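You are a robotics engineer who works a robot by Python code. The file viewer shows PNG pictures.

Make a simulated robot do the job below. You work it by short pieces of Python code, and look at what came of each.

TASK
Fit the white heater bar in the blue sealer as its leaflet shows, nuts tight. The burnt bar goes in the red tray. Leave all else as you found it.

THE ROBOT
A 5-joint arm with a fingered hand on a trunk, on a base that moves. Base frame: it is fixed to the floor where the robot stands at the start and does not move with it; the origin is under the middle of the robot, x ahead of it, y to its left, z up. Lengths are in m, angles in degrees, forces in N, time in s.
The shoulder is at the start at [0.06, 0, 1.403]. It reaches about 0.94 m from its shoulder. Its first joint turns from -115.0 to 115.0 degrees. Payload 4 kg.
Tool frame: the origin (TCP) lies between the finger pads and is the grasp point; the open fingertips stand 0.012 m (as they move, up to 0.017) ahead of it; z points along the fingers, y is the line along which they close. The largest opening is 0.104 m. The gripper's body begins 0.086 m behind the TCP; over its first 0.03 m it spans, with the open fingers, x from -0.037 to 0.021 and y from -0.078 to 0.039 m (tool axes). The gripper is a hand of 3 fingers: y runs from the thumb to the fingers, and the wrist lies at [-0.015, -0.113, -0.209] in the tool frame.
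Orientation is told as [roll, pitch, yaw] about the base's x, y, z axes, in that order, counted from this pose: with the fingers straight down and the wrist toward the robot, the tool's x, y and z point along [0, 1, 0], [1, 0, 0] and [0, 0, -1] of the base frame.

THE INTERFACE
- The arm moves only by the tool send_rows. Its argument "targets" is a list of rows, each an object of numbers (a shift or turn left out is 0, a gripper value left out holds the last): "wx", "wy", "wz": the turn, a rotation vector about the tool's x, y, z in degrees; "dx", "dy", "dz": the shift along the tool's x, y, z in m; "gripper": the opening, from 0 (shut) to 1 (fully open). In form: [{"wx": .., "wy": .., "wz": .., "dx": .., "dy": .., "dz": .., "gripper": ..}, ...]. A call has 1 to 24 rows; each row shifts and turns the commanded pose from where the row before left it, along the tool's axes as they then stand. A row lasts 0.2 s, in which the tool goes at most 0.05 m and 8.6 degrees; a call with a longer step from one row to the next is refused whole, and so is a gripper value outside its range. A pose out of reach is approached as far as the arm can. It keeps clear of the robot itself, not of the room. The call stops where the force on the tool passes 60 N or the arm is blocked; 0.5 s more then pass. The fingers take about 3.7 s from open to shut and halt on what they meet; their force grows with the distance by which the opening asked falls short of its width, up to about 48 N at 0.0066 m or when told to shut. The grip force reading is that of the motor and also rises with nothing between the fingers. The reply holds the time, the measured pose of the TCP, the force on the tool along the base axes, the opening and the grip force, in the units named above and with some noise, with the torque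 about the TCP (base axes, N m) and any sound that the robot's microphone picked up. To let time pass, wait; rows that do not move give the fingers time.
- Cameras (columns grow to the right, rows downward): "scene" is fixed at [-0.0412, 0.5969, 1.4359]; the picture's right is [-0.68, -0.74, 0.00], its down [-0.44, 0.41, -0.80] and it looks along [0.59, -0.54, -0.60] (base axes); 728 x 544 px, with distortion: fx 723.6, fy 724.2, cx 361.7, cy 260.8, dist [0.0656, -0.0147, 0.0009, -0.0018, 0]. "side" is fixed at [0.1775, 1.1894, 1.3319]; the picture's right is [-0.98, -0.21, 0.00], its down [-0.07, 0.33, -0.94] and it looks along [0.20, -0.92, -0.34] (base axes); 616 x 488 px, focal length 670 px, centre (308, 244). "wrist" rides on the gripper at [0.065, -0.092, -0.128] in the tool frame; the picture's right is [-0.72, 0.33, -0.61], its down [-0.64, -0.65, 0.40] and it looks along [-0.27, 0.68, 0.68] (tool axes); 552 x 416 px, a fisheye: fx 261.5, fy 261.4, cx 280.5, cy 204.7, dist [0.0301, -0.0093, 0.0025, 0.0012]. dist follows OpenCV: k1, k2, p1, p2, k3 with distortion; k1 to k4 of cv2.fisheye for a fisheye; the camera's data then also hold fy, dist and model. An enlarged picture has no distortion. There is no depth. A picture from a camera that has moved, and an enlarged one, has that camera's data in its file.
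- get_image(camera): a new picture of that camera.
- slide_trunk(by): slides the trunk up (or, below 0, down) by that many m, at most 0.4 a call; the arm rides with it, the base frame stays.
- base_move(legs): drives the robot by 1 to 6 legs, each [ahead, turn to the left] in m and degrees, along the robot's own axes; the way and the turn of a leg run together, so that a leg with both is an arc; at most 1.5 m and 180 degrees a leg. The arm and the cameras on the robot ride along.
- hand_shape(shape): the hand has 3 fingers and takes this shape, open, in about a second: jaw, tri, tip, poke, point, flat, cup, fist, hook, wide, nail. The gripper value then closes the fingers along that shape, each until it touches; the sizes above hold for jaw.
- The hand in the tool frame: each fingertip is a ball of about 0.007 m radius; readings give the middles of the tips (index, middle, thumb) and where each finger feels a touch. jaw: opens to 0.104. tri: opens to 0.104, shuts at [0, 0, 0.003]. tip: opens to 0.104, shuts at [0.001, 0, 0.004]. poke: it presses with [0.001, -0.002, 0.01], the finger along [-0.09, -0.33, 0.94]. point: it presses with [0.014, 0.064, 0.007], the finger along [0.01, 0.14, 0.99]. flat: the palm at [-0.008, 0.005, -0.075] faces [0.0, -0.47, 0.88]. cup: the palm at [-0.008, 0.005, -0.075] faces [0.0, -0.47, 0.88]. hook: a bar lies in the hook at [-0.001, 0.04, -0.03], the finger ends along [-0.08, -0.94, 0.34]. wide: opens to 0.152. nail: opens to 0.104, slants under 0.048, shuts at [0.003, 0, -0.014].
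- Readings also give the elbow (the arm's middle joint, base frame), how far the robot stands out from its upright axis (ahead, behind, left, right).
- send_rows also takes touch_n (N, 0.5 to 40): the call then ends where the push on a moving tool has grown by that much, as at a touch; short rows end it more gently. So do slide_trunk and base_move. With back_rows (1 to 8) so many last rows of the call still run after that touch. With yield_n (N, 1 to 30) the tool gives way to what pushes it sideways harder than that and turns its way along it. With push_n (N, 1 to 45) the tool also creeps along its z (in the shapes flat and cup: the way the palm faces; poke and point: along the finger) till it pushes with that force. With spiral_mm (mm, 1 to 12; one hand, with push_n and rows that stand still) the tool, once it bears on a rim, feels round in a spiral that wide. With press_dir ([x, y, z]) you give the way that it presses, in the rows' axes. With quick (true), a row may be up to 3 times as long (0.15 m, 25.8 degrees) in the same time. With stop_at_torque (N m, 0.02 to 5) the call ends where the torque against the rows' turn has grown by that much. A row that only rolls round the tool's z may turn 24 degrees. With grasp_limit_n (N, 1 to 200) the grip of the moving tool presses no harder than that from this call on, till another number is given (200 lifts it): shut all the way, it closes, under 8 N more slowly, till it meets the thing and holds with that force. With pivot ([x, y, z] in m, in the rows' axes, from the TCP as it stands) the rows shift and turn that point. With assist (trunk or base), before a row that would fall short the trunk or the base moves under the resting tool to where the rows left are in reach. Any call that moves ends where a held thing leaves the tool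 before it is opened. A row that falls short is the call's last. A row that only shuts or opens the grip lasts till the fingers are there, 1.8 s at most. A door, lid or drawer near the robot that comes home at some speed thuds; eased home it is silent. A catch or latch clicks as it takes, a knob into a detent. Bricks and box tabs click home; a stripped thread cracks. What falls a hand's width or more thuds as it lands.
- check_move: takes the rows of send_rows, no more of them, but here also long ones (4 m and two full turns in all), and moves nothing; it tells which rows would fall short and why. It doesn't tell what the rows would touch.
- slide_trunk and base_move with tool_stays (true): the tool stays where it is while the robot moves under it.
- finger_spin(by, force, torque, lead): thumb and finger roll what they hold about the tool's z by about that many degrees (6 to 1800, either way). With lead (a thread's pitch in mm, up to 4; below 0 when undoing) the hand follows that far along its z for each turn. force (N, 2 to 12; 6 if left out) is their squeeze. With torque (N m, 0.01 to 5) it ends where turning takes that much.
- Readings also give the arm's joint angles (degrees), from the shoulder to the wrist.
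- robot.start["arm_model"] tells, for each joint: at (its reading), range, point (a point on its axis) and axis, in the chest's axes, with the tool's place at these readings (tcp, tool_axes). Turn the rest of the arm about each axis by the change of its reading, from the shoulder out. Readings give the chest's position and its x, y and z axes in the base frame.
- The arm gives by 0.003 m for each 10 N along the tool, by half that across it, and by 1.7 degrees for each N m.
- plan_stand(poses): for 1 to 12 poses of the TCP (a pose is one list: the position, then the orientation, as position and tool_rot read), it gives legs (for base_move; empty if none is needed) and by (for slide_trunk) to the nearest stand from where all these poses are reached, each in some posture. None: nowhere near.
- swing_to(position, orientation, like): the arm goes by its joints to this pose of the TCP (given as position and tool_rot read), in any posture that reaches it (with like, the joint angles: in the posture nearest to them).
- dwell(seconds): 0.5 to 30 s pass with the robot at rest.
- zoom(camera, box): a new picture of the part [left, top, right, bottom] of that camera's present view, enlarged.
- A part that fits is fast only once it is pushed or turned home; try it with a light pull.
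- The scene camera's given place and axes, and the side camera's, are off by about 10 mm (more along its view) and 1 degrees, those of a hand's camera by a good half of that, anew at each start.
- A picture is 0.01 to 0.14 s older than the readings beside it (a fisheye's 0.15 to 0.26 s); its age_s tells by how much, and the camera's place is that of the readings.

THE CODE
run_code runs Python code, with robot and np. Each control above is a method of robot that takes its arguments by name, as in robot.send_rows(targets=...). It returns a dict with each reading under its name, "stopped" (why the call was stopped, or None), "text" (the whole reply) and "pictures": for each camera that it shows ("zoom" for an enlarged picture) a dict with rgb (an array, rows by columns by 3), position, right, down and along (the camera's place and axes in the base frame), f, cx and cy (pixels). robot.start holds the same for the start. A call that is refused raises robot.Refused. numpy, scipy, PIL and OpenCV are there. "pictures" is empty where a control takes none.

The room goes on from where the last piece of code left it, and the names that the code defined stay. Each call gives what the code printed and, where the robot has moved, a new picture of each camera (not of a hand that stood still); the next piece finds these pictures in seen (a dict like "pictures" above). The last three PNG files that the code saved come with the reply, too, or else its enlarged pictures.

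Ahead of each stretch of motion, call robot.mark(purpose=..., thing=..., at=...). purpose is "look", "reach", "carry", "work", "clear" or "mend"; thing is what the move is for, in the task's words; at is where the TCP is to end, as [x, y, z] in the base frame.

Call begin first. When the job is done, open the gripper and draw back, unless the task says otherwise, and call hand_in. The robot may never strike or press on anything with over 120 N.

Request:
begin()

```text
The code runs in /workdir/runs/start0.
time_s: 0.0
position: [0.1193, 0.2856, 0.9622]
tool_rot: [-3.0, 57.2, -104.8]
contact_force: [0.1, 0.2, 0.4]
torque: [-0.01, 0.03, 0.02]
opening: 0.1035
grasp_force: 0.0
shape: jaw
fingertips: [[0.0061, 0.0582, 0.0034], [-0.0109, 0.0593, 0.0044], [0.0005, -0.0592, 0.0015]]
joint angles: [98.1, 143.0, 0.0, 142.9, 0.0, -85.6, 4.5]
elbow: [0.0357, -0.1749, 1.1104]
trunk travel left (down, up): [-0.916, 0.074]
robot x, y, heading: [-0.0005, 0.0015, -0.1]
stands out: [0.286, 0.286, 0.328, 0.326]
chest position: [0.0001, -0.0, 1.4025]
chest axes: [[1.0, 0.0, 0.0], [0.0, 1.0, -0.0001], [0.0, 0.0001, 1.0]]
at 0 s; pictures: scene, wrist, side
```

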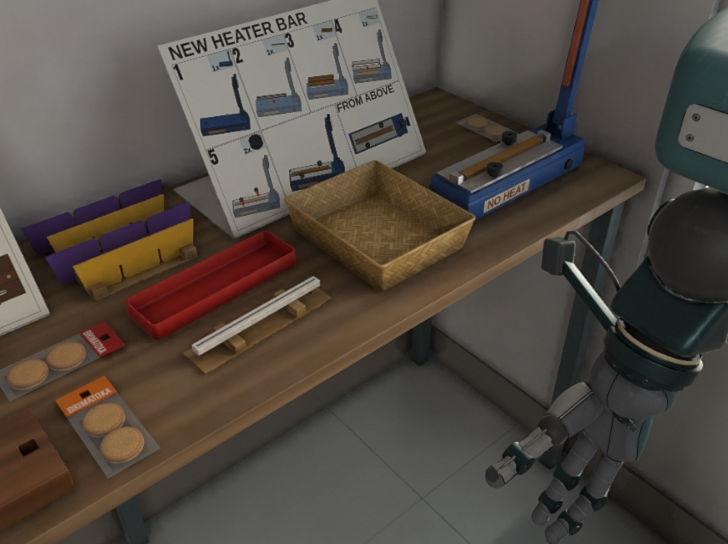

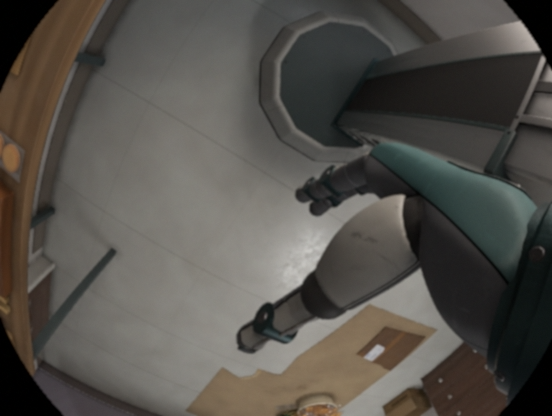

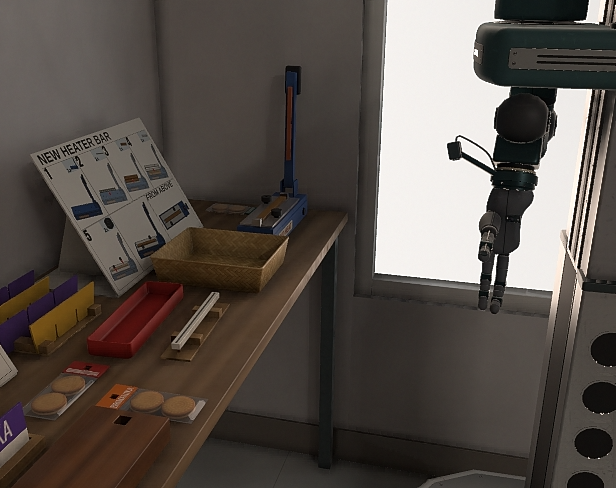

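```python
from PIL import Image
import cv2
def save(p,name):
    Image.fromarray(p['rgb'] if isinstance(p,dict) else p).save(name)
def zoom(cam,box,name):
    r=robot.zoom(camera=cam,box=box)
    p=r['pictures']['zoom']; save(p,name); return p
z1=zoom('scene',[150,0,300,120],'z1.png')
z2=zoom('scene',[270,0,420,120],'z2.png')
z3=zoom('scene',[190,100,430,240],'z3.png')
print({k:v for k,v in z1.items() if k!='rgb'}, z1['rgb'].shape)
print(robot.start.keys()); print(robot.start['arm_model'])
```

```text
{'position': array([-0.0412,  0.5969,  1.4359]), 'right': array([-0.6777, -0.7354,  0.    ]), 'down': array([-0.4402,  0.4056, -0.8011]), 'along': array([ 0.5891, -0.5429, -0.5985]), 'f': 3301.5, 'cx': 981.9, 'cy': 1179.6, 'age_s': 0.036} (543, 728, 3)
dict_keys(['stopped', 'text', 'time_s', 'position', 'tool_rot', 'contact_force', 'torque', 'opening', 'grasp_force', 'shape', 'fingertips', 'joint angles', 'elbow', 'trunk travel left (down, up)', 'robot x, y, heading', 'stands out', 'chest position', 'chest axes', 'pictures', 'arm_model'])
{'at': [98.11, 143.01, 0.0, 142.95, 0.0, -85.63, 4.48], 'range': [[-112.0, 112.0], [-18.0, 155.0], [0.0, 0.0], [2.0, 147.0], [0.0, 0.0], [-115.0, 115.0], [-172.0, 172.0]], 'point': [[0.06, -0.0001, -0.0999], [0.06, -0.0001, 0.0001], [0.0514, -0.0607, -0.0813], [0.0354, -0.1727, -0.2935], [0.0523, -0.0545, -0.2982], [0.085, 0.1751, -0.2319], [0.0884, 0.1991, -0.2976]], 'axis': [[0.0, 0.0001, -1.0], [0.99, -0.1411, 0.0], [0.0, 0.0, 0.0], [0.99, -0.1411, 0.0], [0.0, 0.0, 0.0], [0.99, -0.1411, 0.0], [0.049, 0.344, -0.9377]], 'slides': [False, False, False, False, False, False, False], 'tcp': [0.1187, 0.2851, -0.4408], 'tool_axes': [[0.9766, -0.2132, -0.0272], [-0.1376, -0.5233, -0.841], [0.165, 0.8251, -0.5404]]}
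at 0 s; pictures: z1.png, z2.png, z3.png
```

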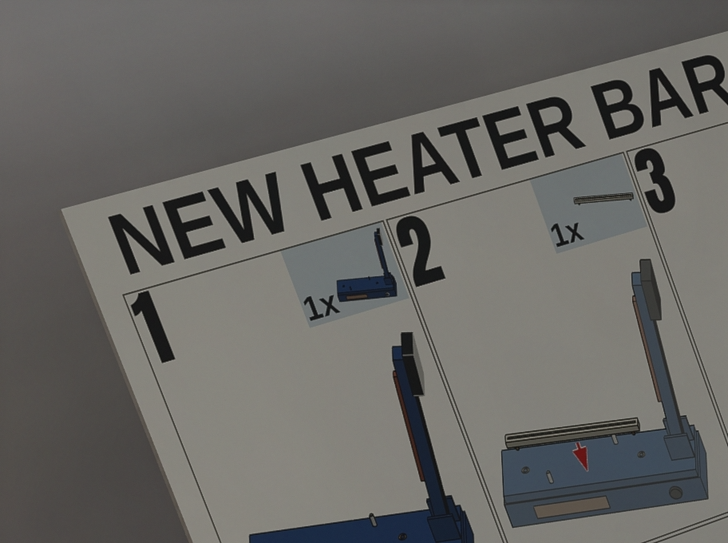

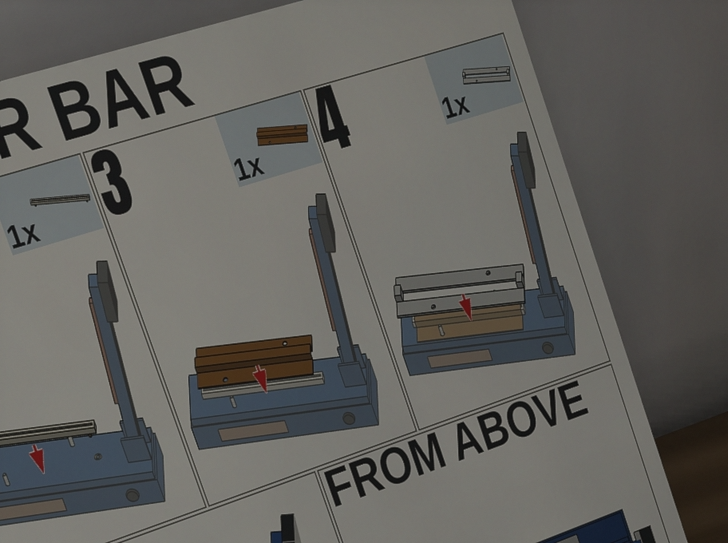

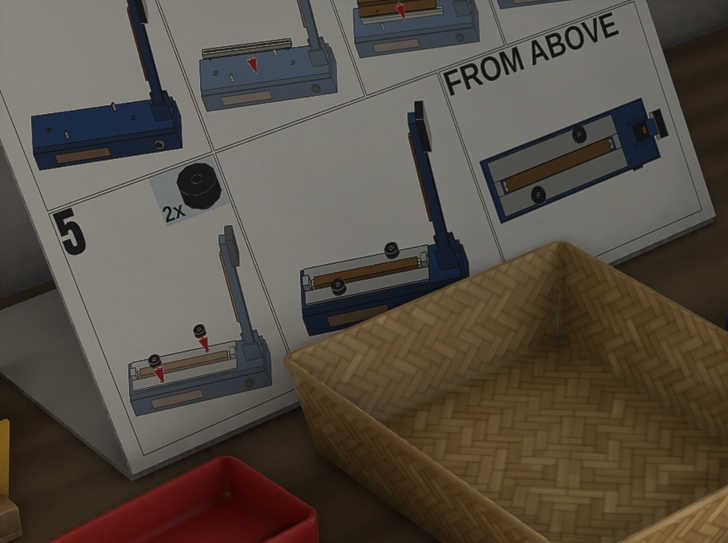

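```python
def bright(p,g=1.8):
    a=(p['rgb'] if isinstance(p,dict) else p).astype(float)
    a=a/np.percentile(a,99.5)
    return (np.clip(a,0,1)**0.8*255).astype(np.uint8)
def zoomb(cam,box,name,scale=1.4):
    r=robot.zoom(camera=cam,box=box)
    p=r['pictures']['zoom']; im=bright(p)
    if scale!=1: im=cv2.resize(im,None,fx=scale,fy=scale,interpolation=cv2.INTER_CUBIC)
    save(im,name); return p
z1=zoomb('scene',[245,55,325,120],'z1.png')
z2=zoomb('scene',[295,20,405,100],'z2.png')
z3=zoomb('scene',[420,110,590,225],'z3.png')
```

```text
at 0 s; pictures: z1.png, z2.png, z3.png
```

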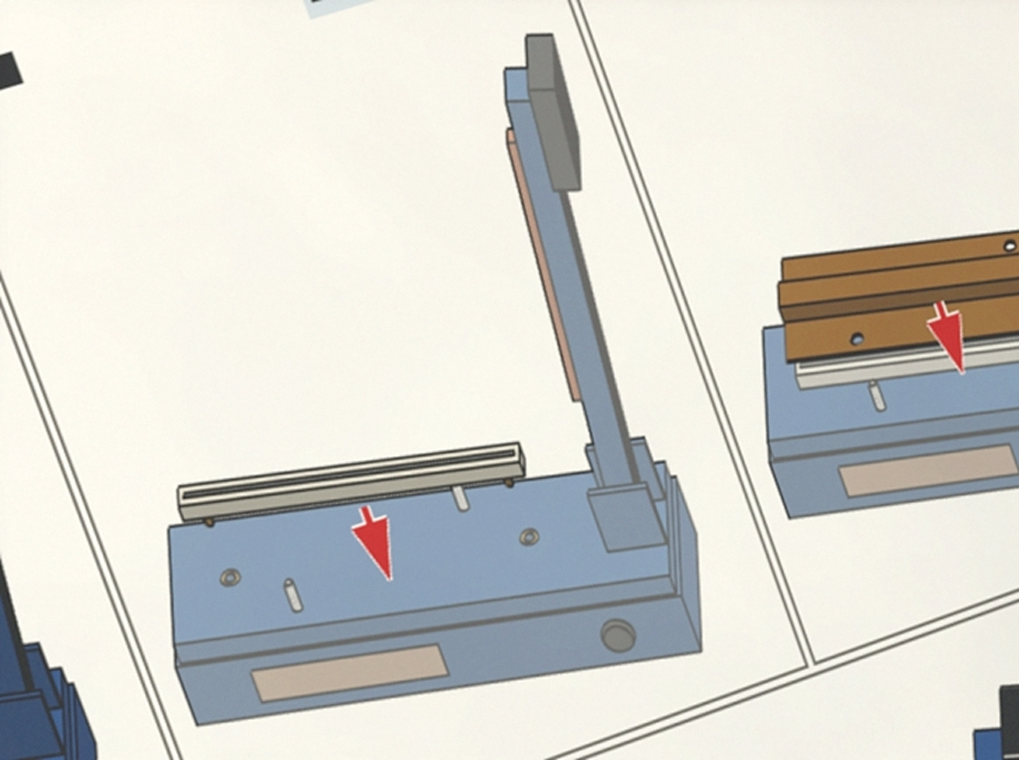

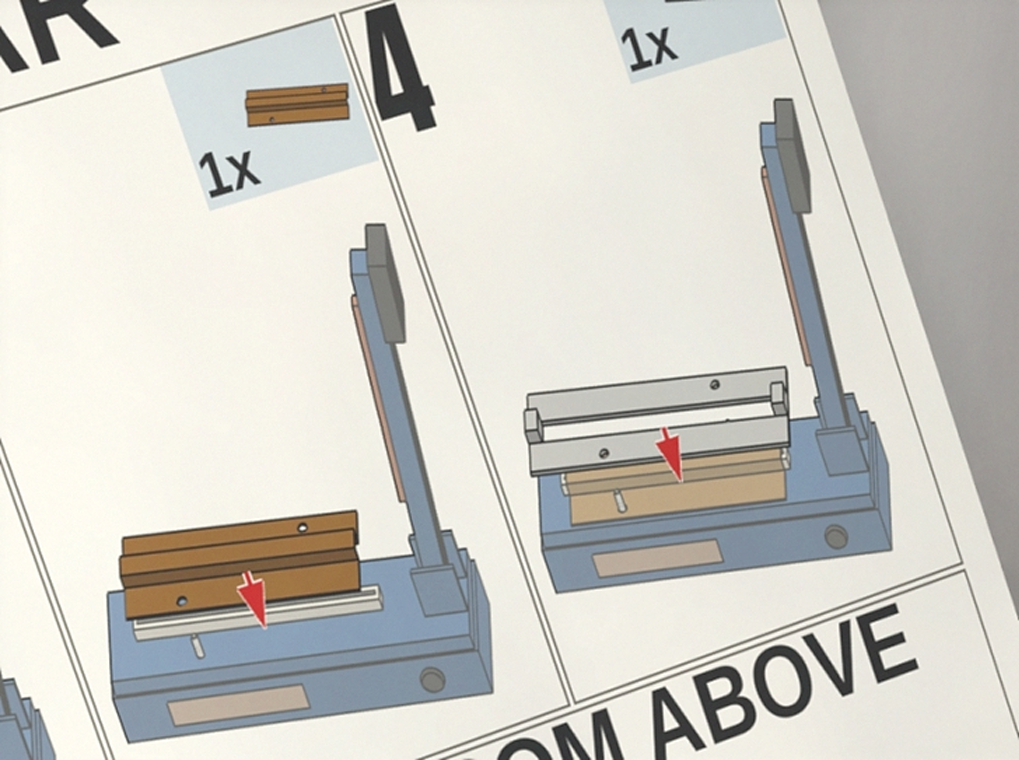

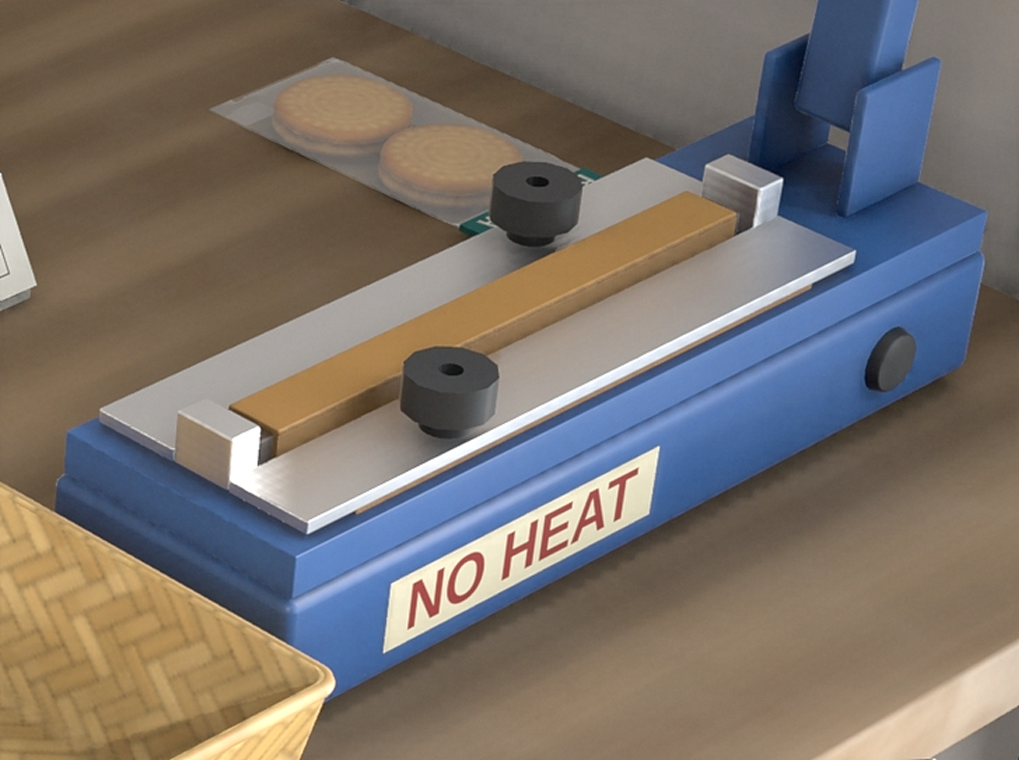

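```python
zs_sealer=z3
zs_bar=zoomb('scene',[175,260,345,385],'z1.png')
zd_sealer=zoomb('side',[225,170,325,250],'z2.png',1.6)
zd_bar=zoomb('side',[140,280,245,365],'z3.png',1.6)
```

```text
at 0 s; pictures: z1.png, z2.png, z3.png
```

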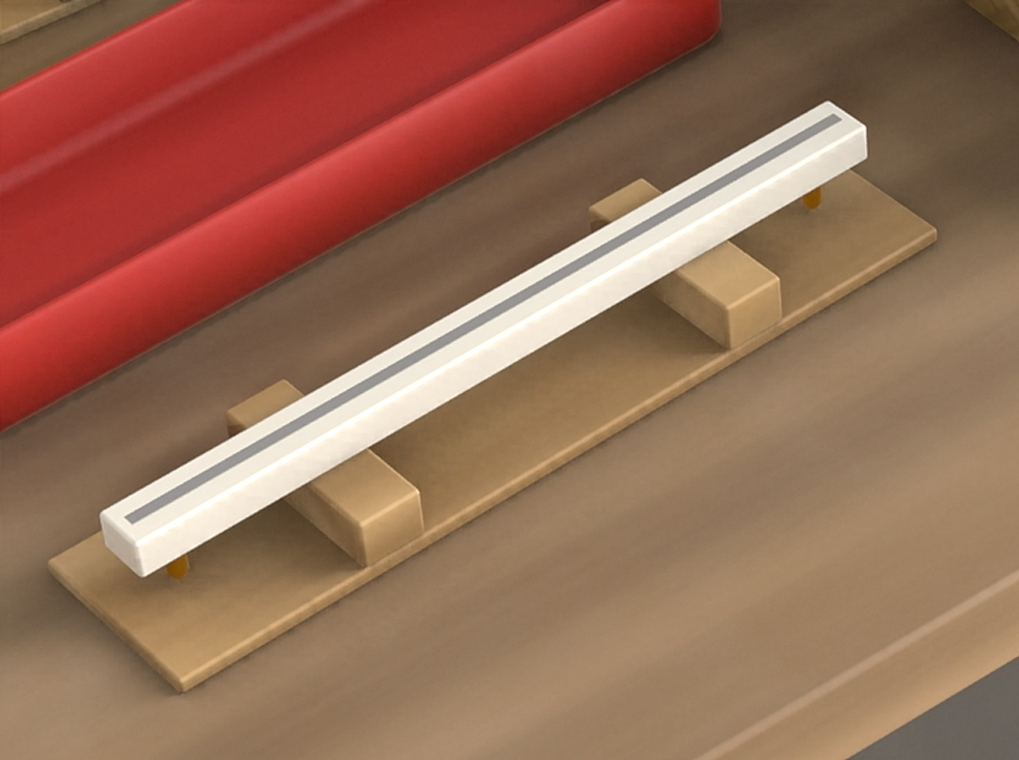

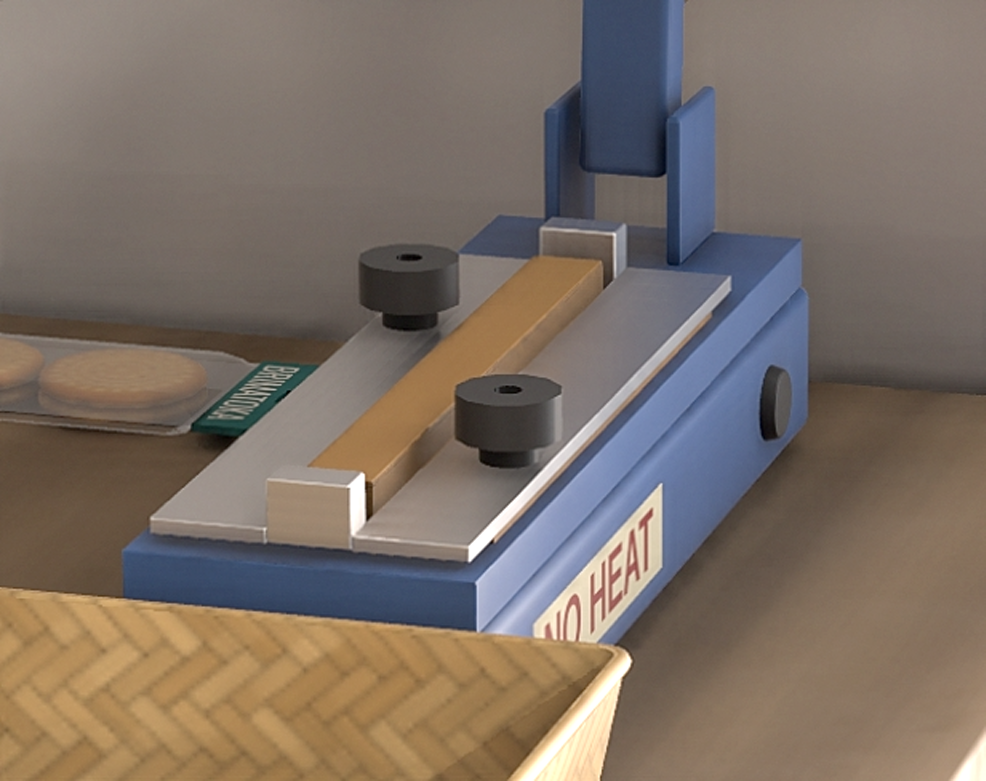

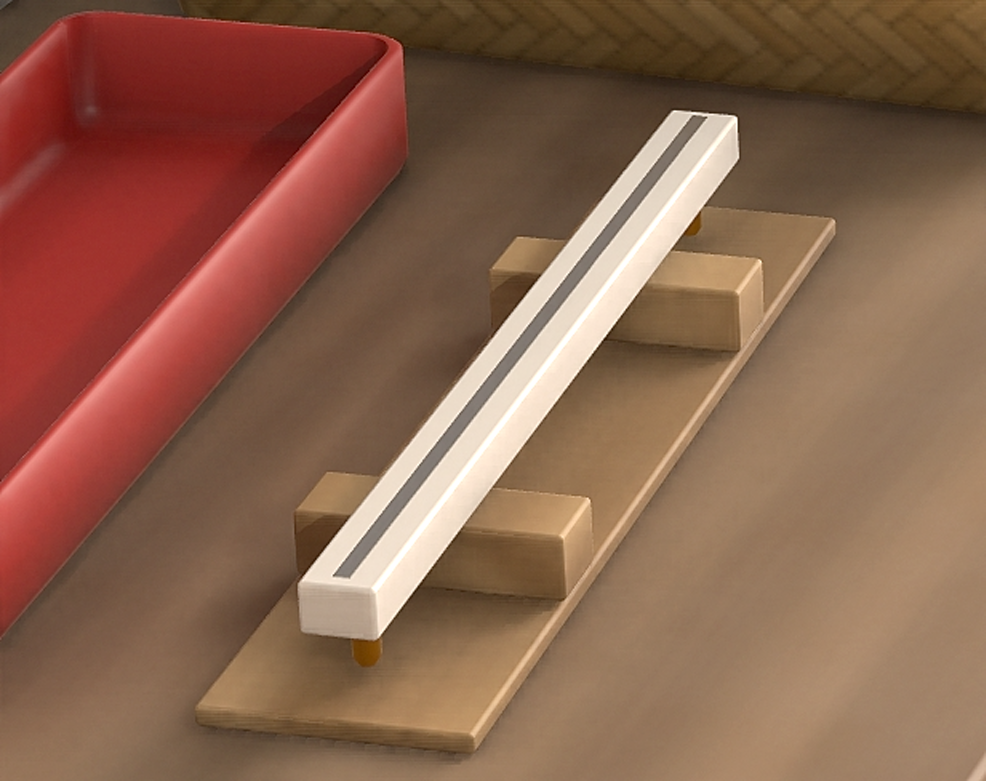

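```python
np.set_printoptions(precision=4,suppress=True,linewidth=150)
from scipy.spatial.transform import Rotation as Rot
def ray(p,uv,scale=1):
    u=(uv[0]+0.5)/scale-0.5; v=(uv[1]+0.5)/scale-0.5
    f=p['f']; fy=p.get('fy',f)
    if 'dist' in p and p['dist'] is not None:
        K=np.array([[f,0,p['cx']],[0,fy,p['cy']],[0,0,1]])
        pts=np.array([[[u,v]]],float)
        if 'fish' in str(p.get('model','')):
            x,y=cv2.fisheye.undistortPoints(pts,K,np.array(p['dist'],float))[0,0]
        else:
            x,y=cv2.undistortPoints(pts,K,np.array(p['dist'],float))[0,0]
    else:
        x=(u-p['cx'])/f; y=(v-p['cy'])/fy
    d=np.array(p['along'])+x*np.array(p['right'])+y*np.array(p['down'])
    return np.array(p['position'],float),d/np.linalg.norm(d)
def tri(rays):
    A=np.zeros((3,3));b=np.zeros(3)
    for o,d in rays:
        M=np.eye(3)-np.outer(d,d);A+=M;b+=M@o
    P=np.linalg.solve(A,b)
    return P,max(np.linalg.norm((np.eye(3)-np.outer(d,d))@(P-o)) for o,d in rays)
def onz(r,z):
    o,d=r; return o+d*(z-o[2])/d[2]
C={
'fr_n+':((308,521),(470,548)),'fr_f+':((100,409),(151,518)),'fr_n-':((855,251),(731,278)),
'nutN':((450,369),(508,389)),'nutF':((538,181),(409,257)),
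'b_n+':((297,564),(476,583)),'b_f+':((67,432),(123,550)),'b_n-':((986,211),(802,239)),
'k+f+':((178,411),(267,479)),'k+f-':((208,399),(280,466)),'k+n-':((260,427),(364,472)),'k+n+':((231,441),(351,485)),
'k-f+':((705,166),(541,227)),'k-f-':((730,155),(552,218)),'k-n-':((783,178),(627,223)),'k-n+':((758,190),(616,233))}
B={'bar_f+':((101,512),(299,583)),'bar_n+':((137,543),(377,589)),'bar_f-':((829,101),(673,111)),'bar_n-':((866,126),(737,115)),
'bd_f+':((49,562),(196,708)),'bd_n+':((181,682),(474,737)),'bd_n-':((936,231),(834,219)),'pin+':((178,578),(367,666)),'pin-':((812,208),(691,235))}
for k,(a,b) in C.items(): print(k,*tri([ray(zs_sealer,a,1.4),ray(zd_sealer,b,1.6)]))
for k,(a,b) in B.items(): print(k,*tri([ray(zs_bar,a,1.4),ray(zd_bar,b,1.6)]))
S0=robot.start['pictures']
for c in S0: print(c,{k:v for k,v in S0[c].items() if k!='rgb'})
save(cv2.resize(bright(S0['scene']),None,fx=2,fy=2,interpolation=cv2.INTER_CUBIC),'s.png')
save(cv2.resize(bright(S0['side']),None,fx=2,fy=2,interpolation=cv2.INTER_CUBIC),'d.png')
```

```text
fr_n+ [ 0.5544 -0.1804  0.8542] 0.0037610092811110785
fr_f+ [ 0.6318 -0.1856  0.8535] 0.004680149619807363
fr_n- [ 0.5453 -0.4071  0.8546] 0.004048503747499007
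nutN [ 0.5614 -0.243   0.8724] 0.004274423714925456
nutF [ 0.6149 -0.3483  0.8716] 0.004875757063479298
b_n+ [ 0.5499 -0.1709  0.8484] 0.004780626239329097
b_f+ [ 0.6362 -0.1777  0.8478] 0.004831537513410999
b_n- [ 0.5389 -0.4644  0.8496] 0.004094434421365277
k+f+ [ 0.6028 -0.183   0.8659] 0.004512978330488868
k+f- [ 0.6032 -0.1952  0.865 ] 0.004810915252720893
k+n- [ 0.5822 -0.1918  0.8663] 0.004436829114859884
k+n+ [ 0.5818 -0.18    0.867 ] 0.004437562916022905
k-f+ [ 0.5936 -0.3988  0.8669] 0.0048493544594590396
k-f- [ 0.594  -0.4116  0.8659] 0.004797296640218733
k-n- [ 0.5731 -0.4082  0.8671] 0.004404664119665022
k-n+ [ 0.5729 -0.3957  0.8677] 0.004491225533983312
bar_f+ [0.5932 0.3021 0.8112] 0.003165771150670371
bar_n+ [0.5788 0.3022 0.8121] 0.0028004125798738325
bar_f- [0.5959 0.1037 0.8138] 0.0036816391918844476
bar_n- [0.582  0.104  0.8145] 0.0035786231223678736
bd_f+ [0.6121 0.3071 0.7869] 0.003280227204351195
bd_n+ [0.5608 0.3067 0.7879] 0.002465175460247522
bd_n- [0.5641 0.0988 0.7908] 0.0033777871948026746
pin+ [0.5867 0.2908 0.7894] 0.0031787044155383035
pin- [0.5888 0.1157 0.7923] 0.0035141829903287377
scene {'position': array([-0.0412,  0.5969,  1.4359]), 'right': array([-0.6777, -0.7354,  0.    ]), 'down': array([-0.4402,  0.4056, -0.8011]), 'along': array([ 0.5891, -0.5429, -0.5985]), 'f': 723.6, 'cx': 361.7, 'cy': 260.8, 'fy': 724.2, 'dist': array([ 0.0656, -0.0147,  0.0009, -0.0018,  0.    ]), 'model': 'radial', 'age_s': 0.036}
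wrist {'position': array([0.1733, 0.2139, 1.1067]), 'right': array([-0.8482, -0.5242,  0.077 ]), 'down': array([-0.4702,  0.8117,  0.3466]), 'along': array([-0.2443,  0.2578, -0.9348]), 'f': 261.5, 'cx': 280.5, 'cy': 204.7, 'fy': 261.4, 'dist': array([ 0.0301, -0.0093,  0.0025,  0.0012]), 'model': 'fisheye', 'age_s': 0.213}
side {'position': array([0.1775, 1.1894, 1.3319]), 'right': array([-0.9771, -0.2128,  0.    ]), 'down': array([-0.0729,  0.3345, -0.9396]), 'along': array([ 0.2   , -0.918 , -0.3424]), 'f': 670.4, 'cx': 308.0, 'cy': 244.0, 'age_s': 0.021}
at 0 s; pictures: s.png, d.png
```

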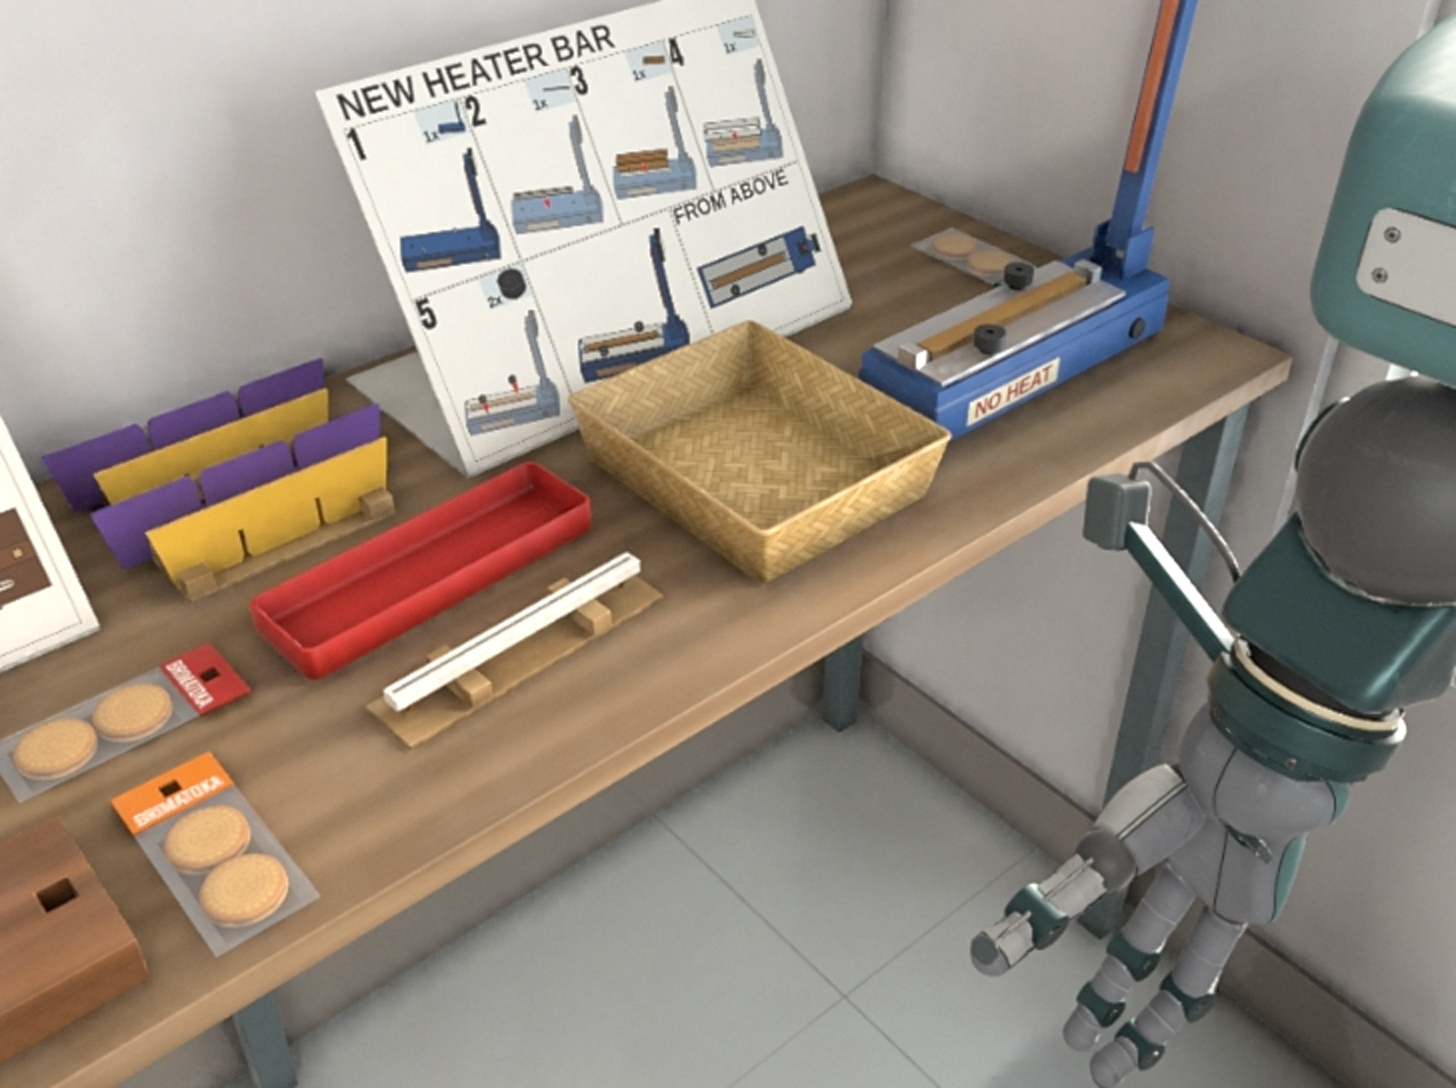

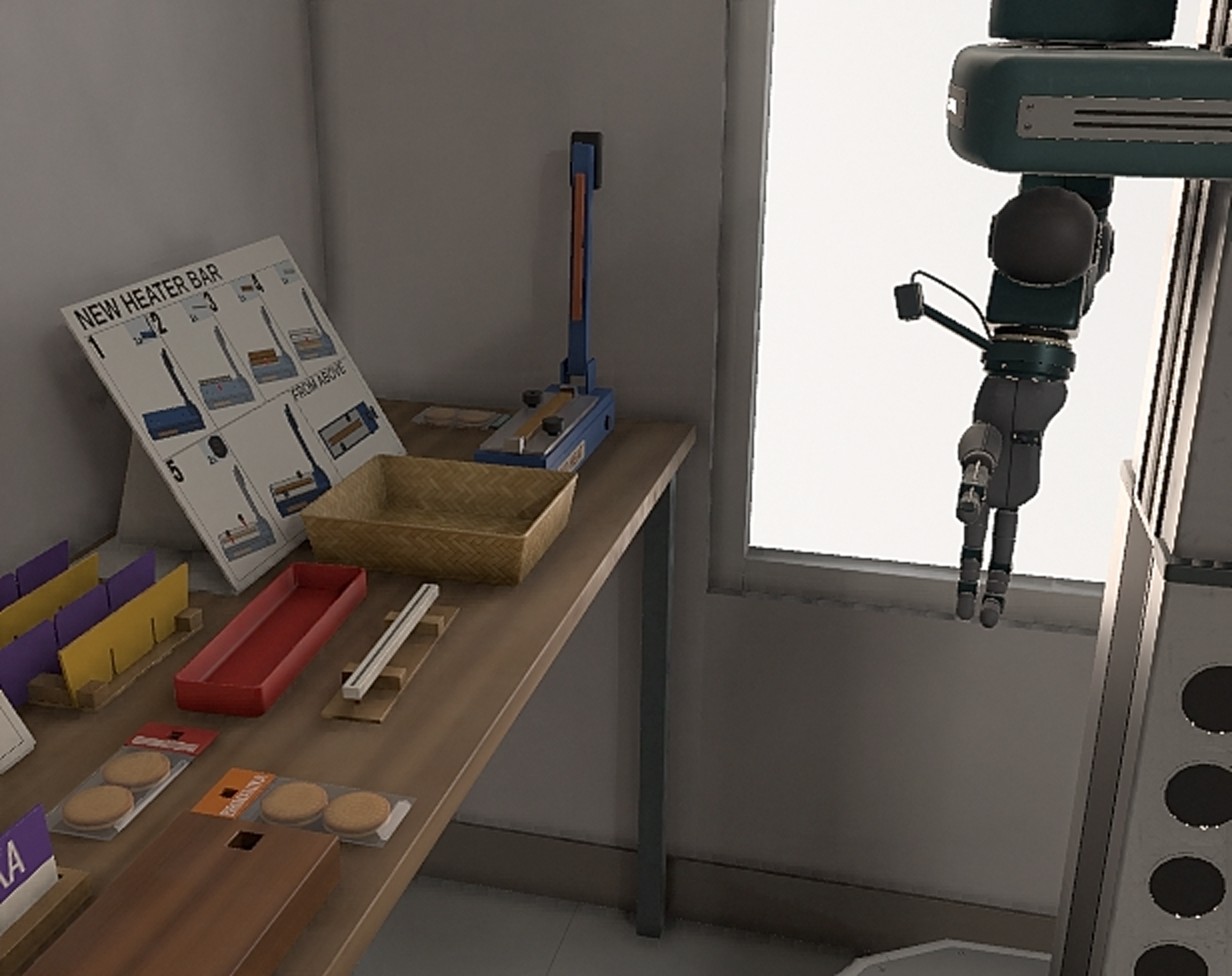

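```python
sc,sd=S0['scene'],S0['side']
G={'tbl_n-':((1291,356),(696,427)),'bask_n-':((949,434),(578,474)),'bask_f-':((750,322),(380,455)),'bask_f+':((570,394),(299,511)),'bask_n+':((764,531),(531,536)),
'leaf_b+':((468,474),(238,592)),'leaf_t+':((317,91),(61,309)),'tray_f-':((530,463),(295,563)),'tray_n-':((590,499),(366,567)),'tray_f+':((252,603),(175,679)),'tray_n+':((308,650),(263,686))}
for k,(a,b) in G.items(): print(k,*tri([ray(sc,a,2),ray(sd,b,2)]))
for k,a in {'leaf_b-':(851,308),'tbl_f-':(876,175),'bag1':(912,246),'bag2':(952,227),'bag3':(1000,287),'tbl edge':(400,855),'tbl edge2':(0,1080),'bask_bot':(765,583),'bask_bot2':(928,494)}.items(): print(k,onz(ray(sc,a,2),0.788))
for k,a in {'floor corner':(868,700),'floor wall':(1456,1085),'leg':(840,730)}.items(): print(k,onz(ray(sc,a,2),0.0))
for k,a in {'floor wall':(700,905),'floor wall2':(1080,945),'leg':(650,937)}.items(): print(k,onz(ray(sd,a,2),0.0))
z1=zoomb('scene',[430,140,530,215],'z1.png',1.6)
z2=zoomb('scene',[490,105,590,180],'z2.png',1.6)
z3=zoomb('side',[300,250,616,488],'z3.png',1.6)
```

```text
tbl_n- [ 0.439  -0.519   0.7902] 0.0016021349082236715
bask_n- [ 0.5061 -0.1321  0.8503] 0.00263623729594849
bask_f- [ 0.7371 -0.1475  0.8475] 0.005687017460859614
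bask_f+ [0.7516 0.032  0.8458] 0.006182103324021139
bask_n+ [0.5069 0.0557 0.8542] 0.0006968573483031761
leaf_b+ [0.7835 0.1118 0.7902] 0.005186502178679153
leaf_t+ [0.9348 0.1062 1.0555] 0.008969389963578482
tray_f- [0.7336 0.0866 0.8145] 0.0054589262331071675
tray_n- [0.6613 0.0852 0.8172] 0.004468418879969999
tray_f+ [0.7303 0.3194 0.8102] 0.005388635102597554
tray_n+ [0.6543 0.3191 0.8146] 0.0029468492837702587
leaf_b- [ 0.761  -0.3034  0.788 ]
tbl_f- [ 0.9505 -0.5439  0.788 ]
bag1 [ 0.8082 -0.4421  0.788 ]
bag2 [ 0.8092 -0.5046  0.788 ]
bag3 [ 0.6932 -0.4375  0.788 ]
tbl edge [0.4889 0.3587 0.788 ]
tbl edge2 [0.5021 0.5736 0.788 ]
bask_bot [0.5239 0.0366 0.788 ]
bask_bot2 [ 0.5169 -0.1304  0.788 ]
floor corner [ 0.9227 -0.5702  0.    ]
floor wall [ 0.0957 -0.6012  0.    ]
leg [ 0.9084 -0.4977  0.    ]
floor wall [ 0.4221 -0.5479  0.    ]
floor wall2 [-0.1495 -0.5756  0.    ]
leg [ 0.4842 -0.4563  0.    ]
at 0 s; pictures: z1.png, z2.png, z3.png
```

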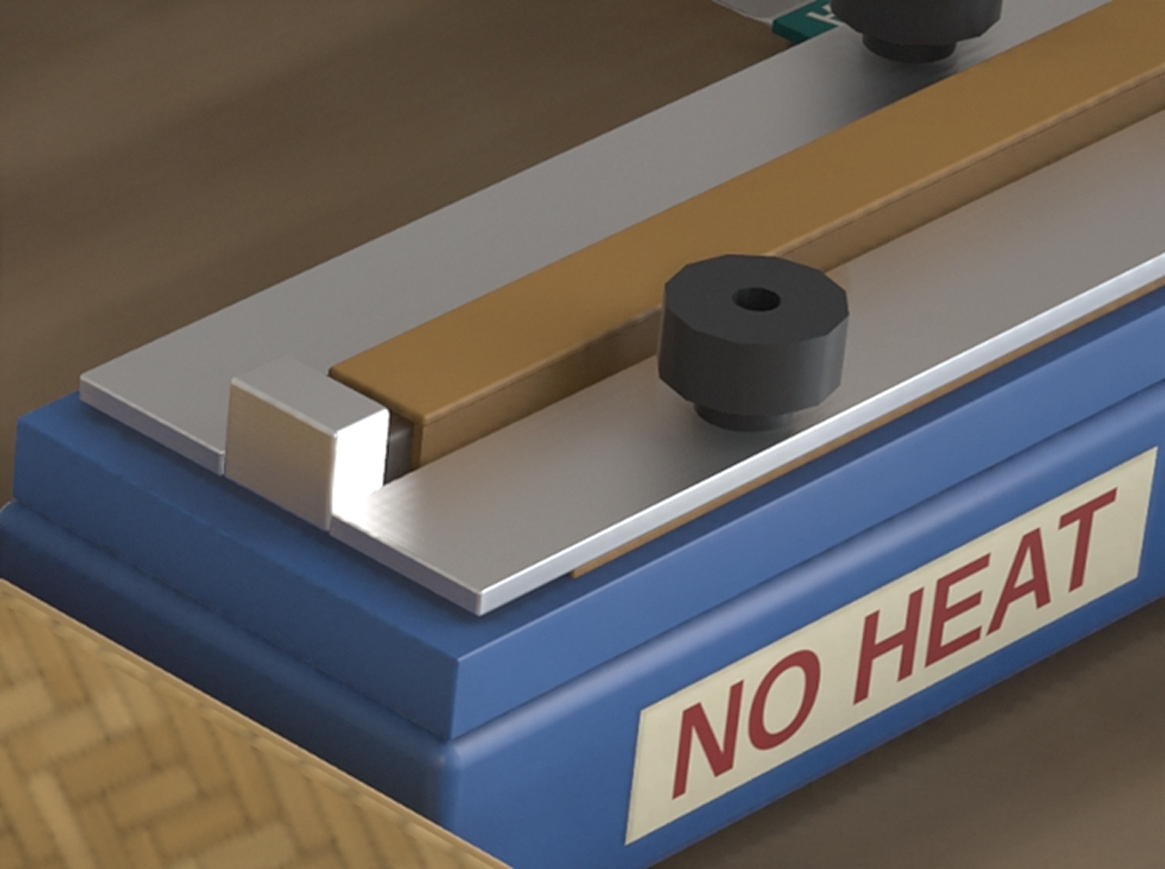

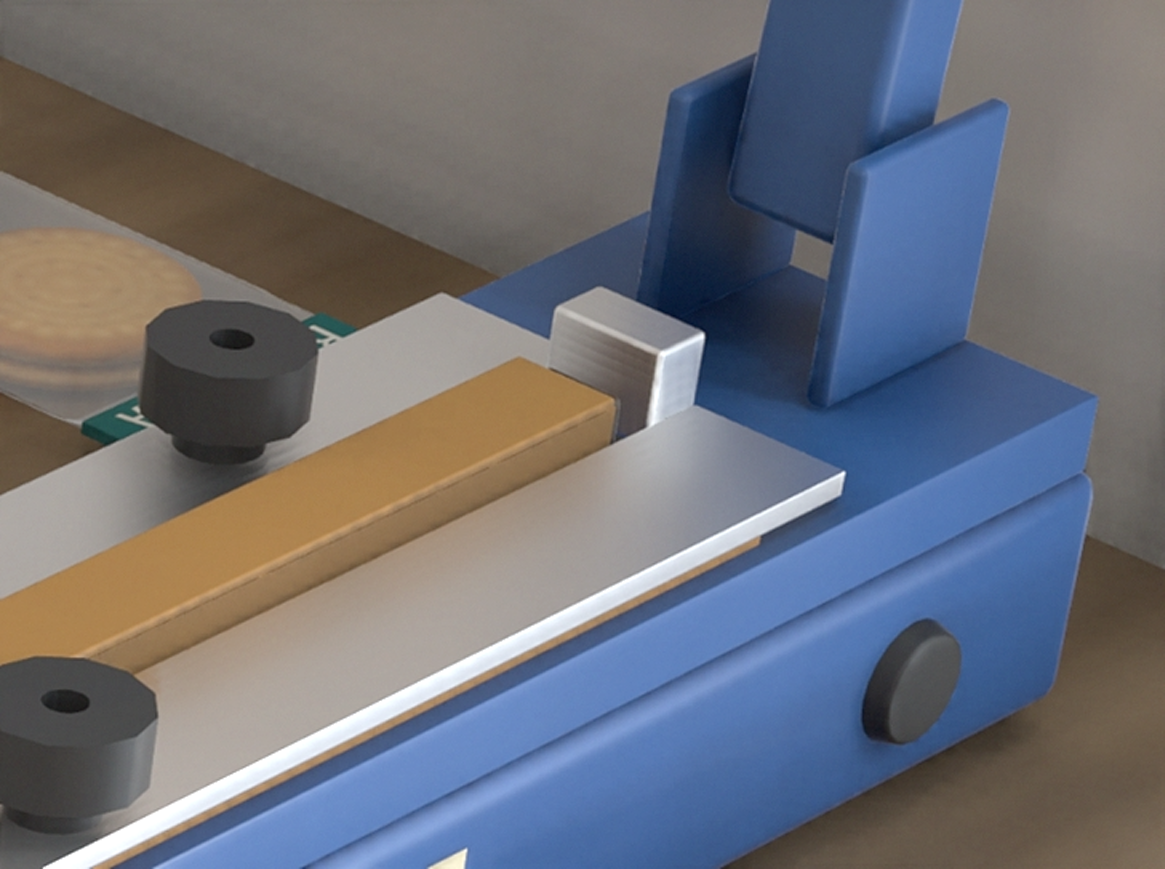

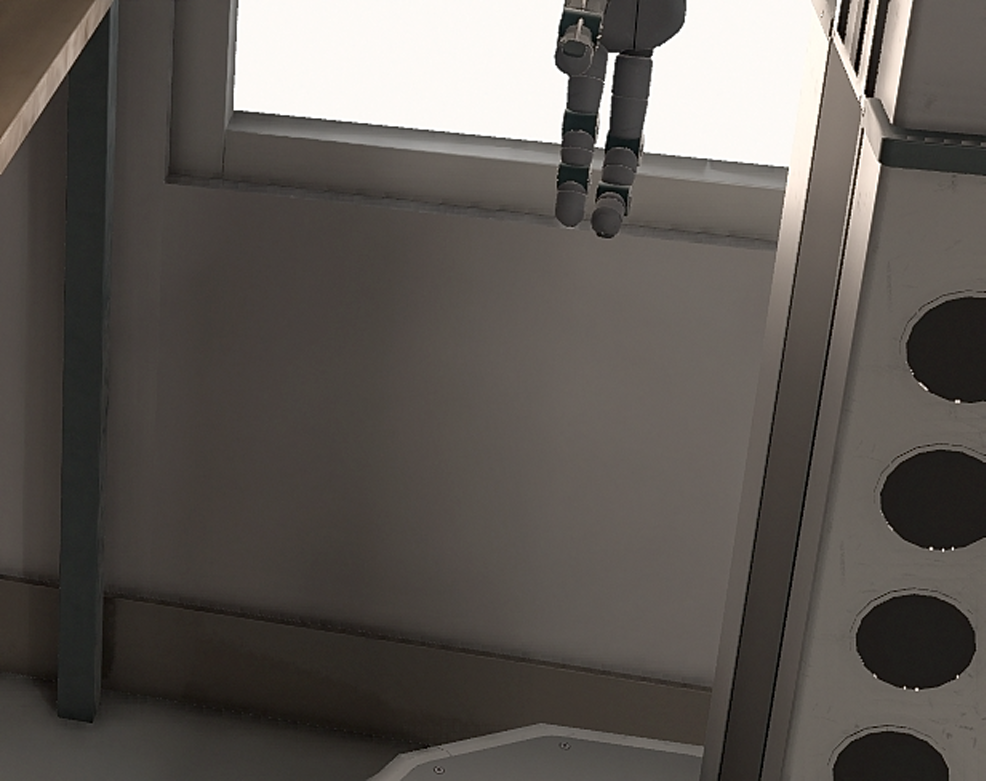

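```python
zA1,zA2,zA3=z1,z2,z3
zh_s=zoomb('scene',[470,430,620,543],'z1.png',1.4)
zh_d=zoomb('side',[440,230,540,320],'z2.png',1.6)
zf_s=zoomb('scene',[360,190,728,544],'z3.png',1.6)
print(robot.start['text'])
```

```text
time_s: 0.0
position: [0.1193, 0.2856, 0.9622]
tool_rot: [-3.0, 57.2, -104.8]
contact_force: [0.1, 0.2, 0.4]
torque: [-0.01, 0.03, 0.02]
opening: 0.1035
grasp_force: 0.0
shape: jaw
fingertips: [[0.0061, 0.0582, 0.0034], [-0.0109, 0.0593, 0.0044], [0.0005, -0.0592, 0.0015]]
joint angles: [98.1, 143.0, 0.0, 142.9, 0.0, -85.6, 4.5]
elbow: [0.0357, -0.1749, 1.1104]
trunk travel left (down, up): [-0.916, 0.074]
robot x, y, heading: [-0.0005, 0.0015, -0.1]
stands out: [0.286, 0.286, 0.328, 0.326]
chest position: [0.0001, -0.0, 1.4025]
chest axes: [[1.0, 0.0, 0.0], [0.0, 1.0, -0.0001], [0.0, 0.0001, 1.0]]
at 0 s; pictures: z1.png, z2.png, z3.png
```

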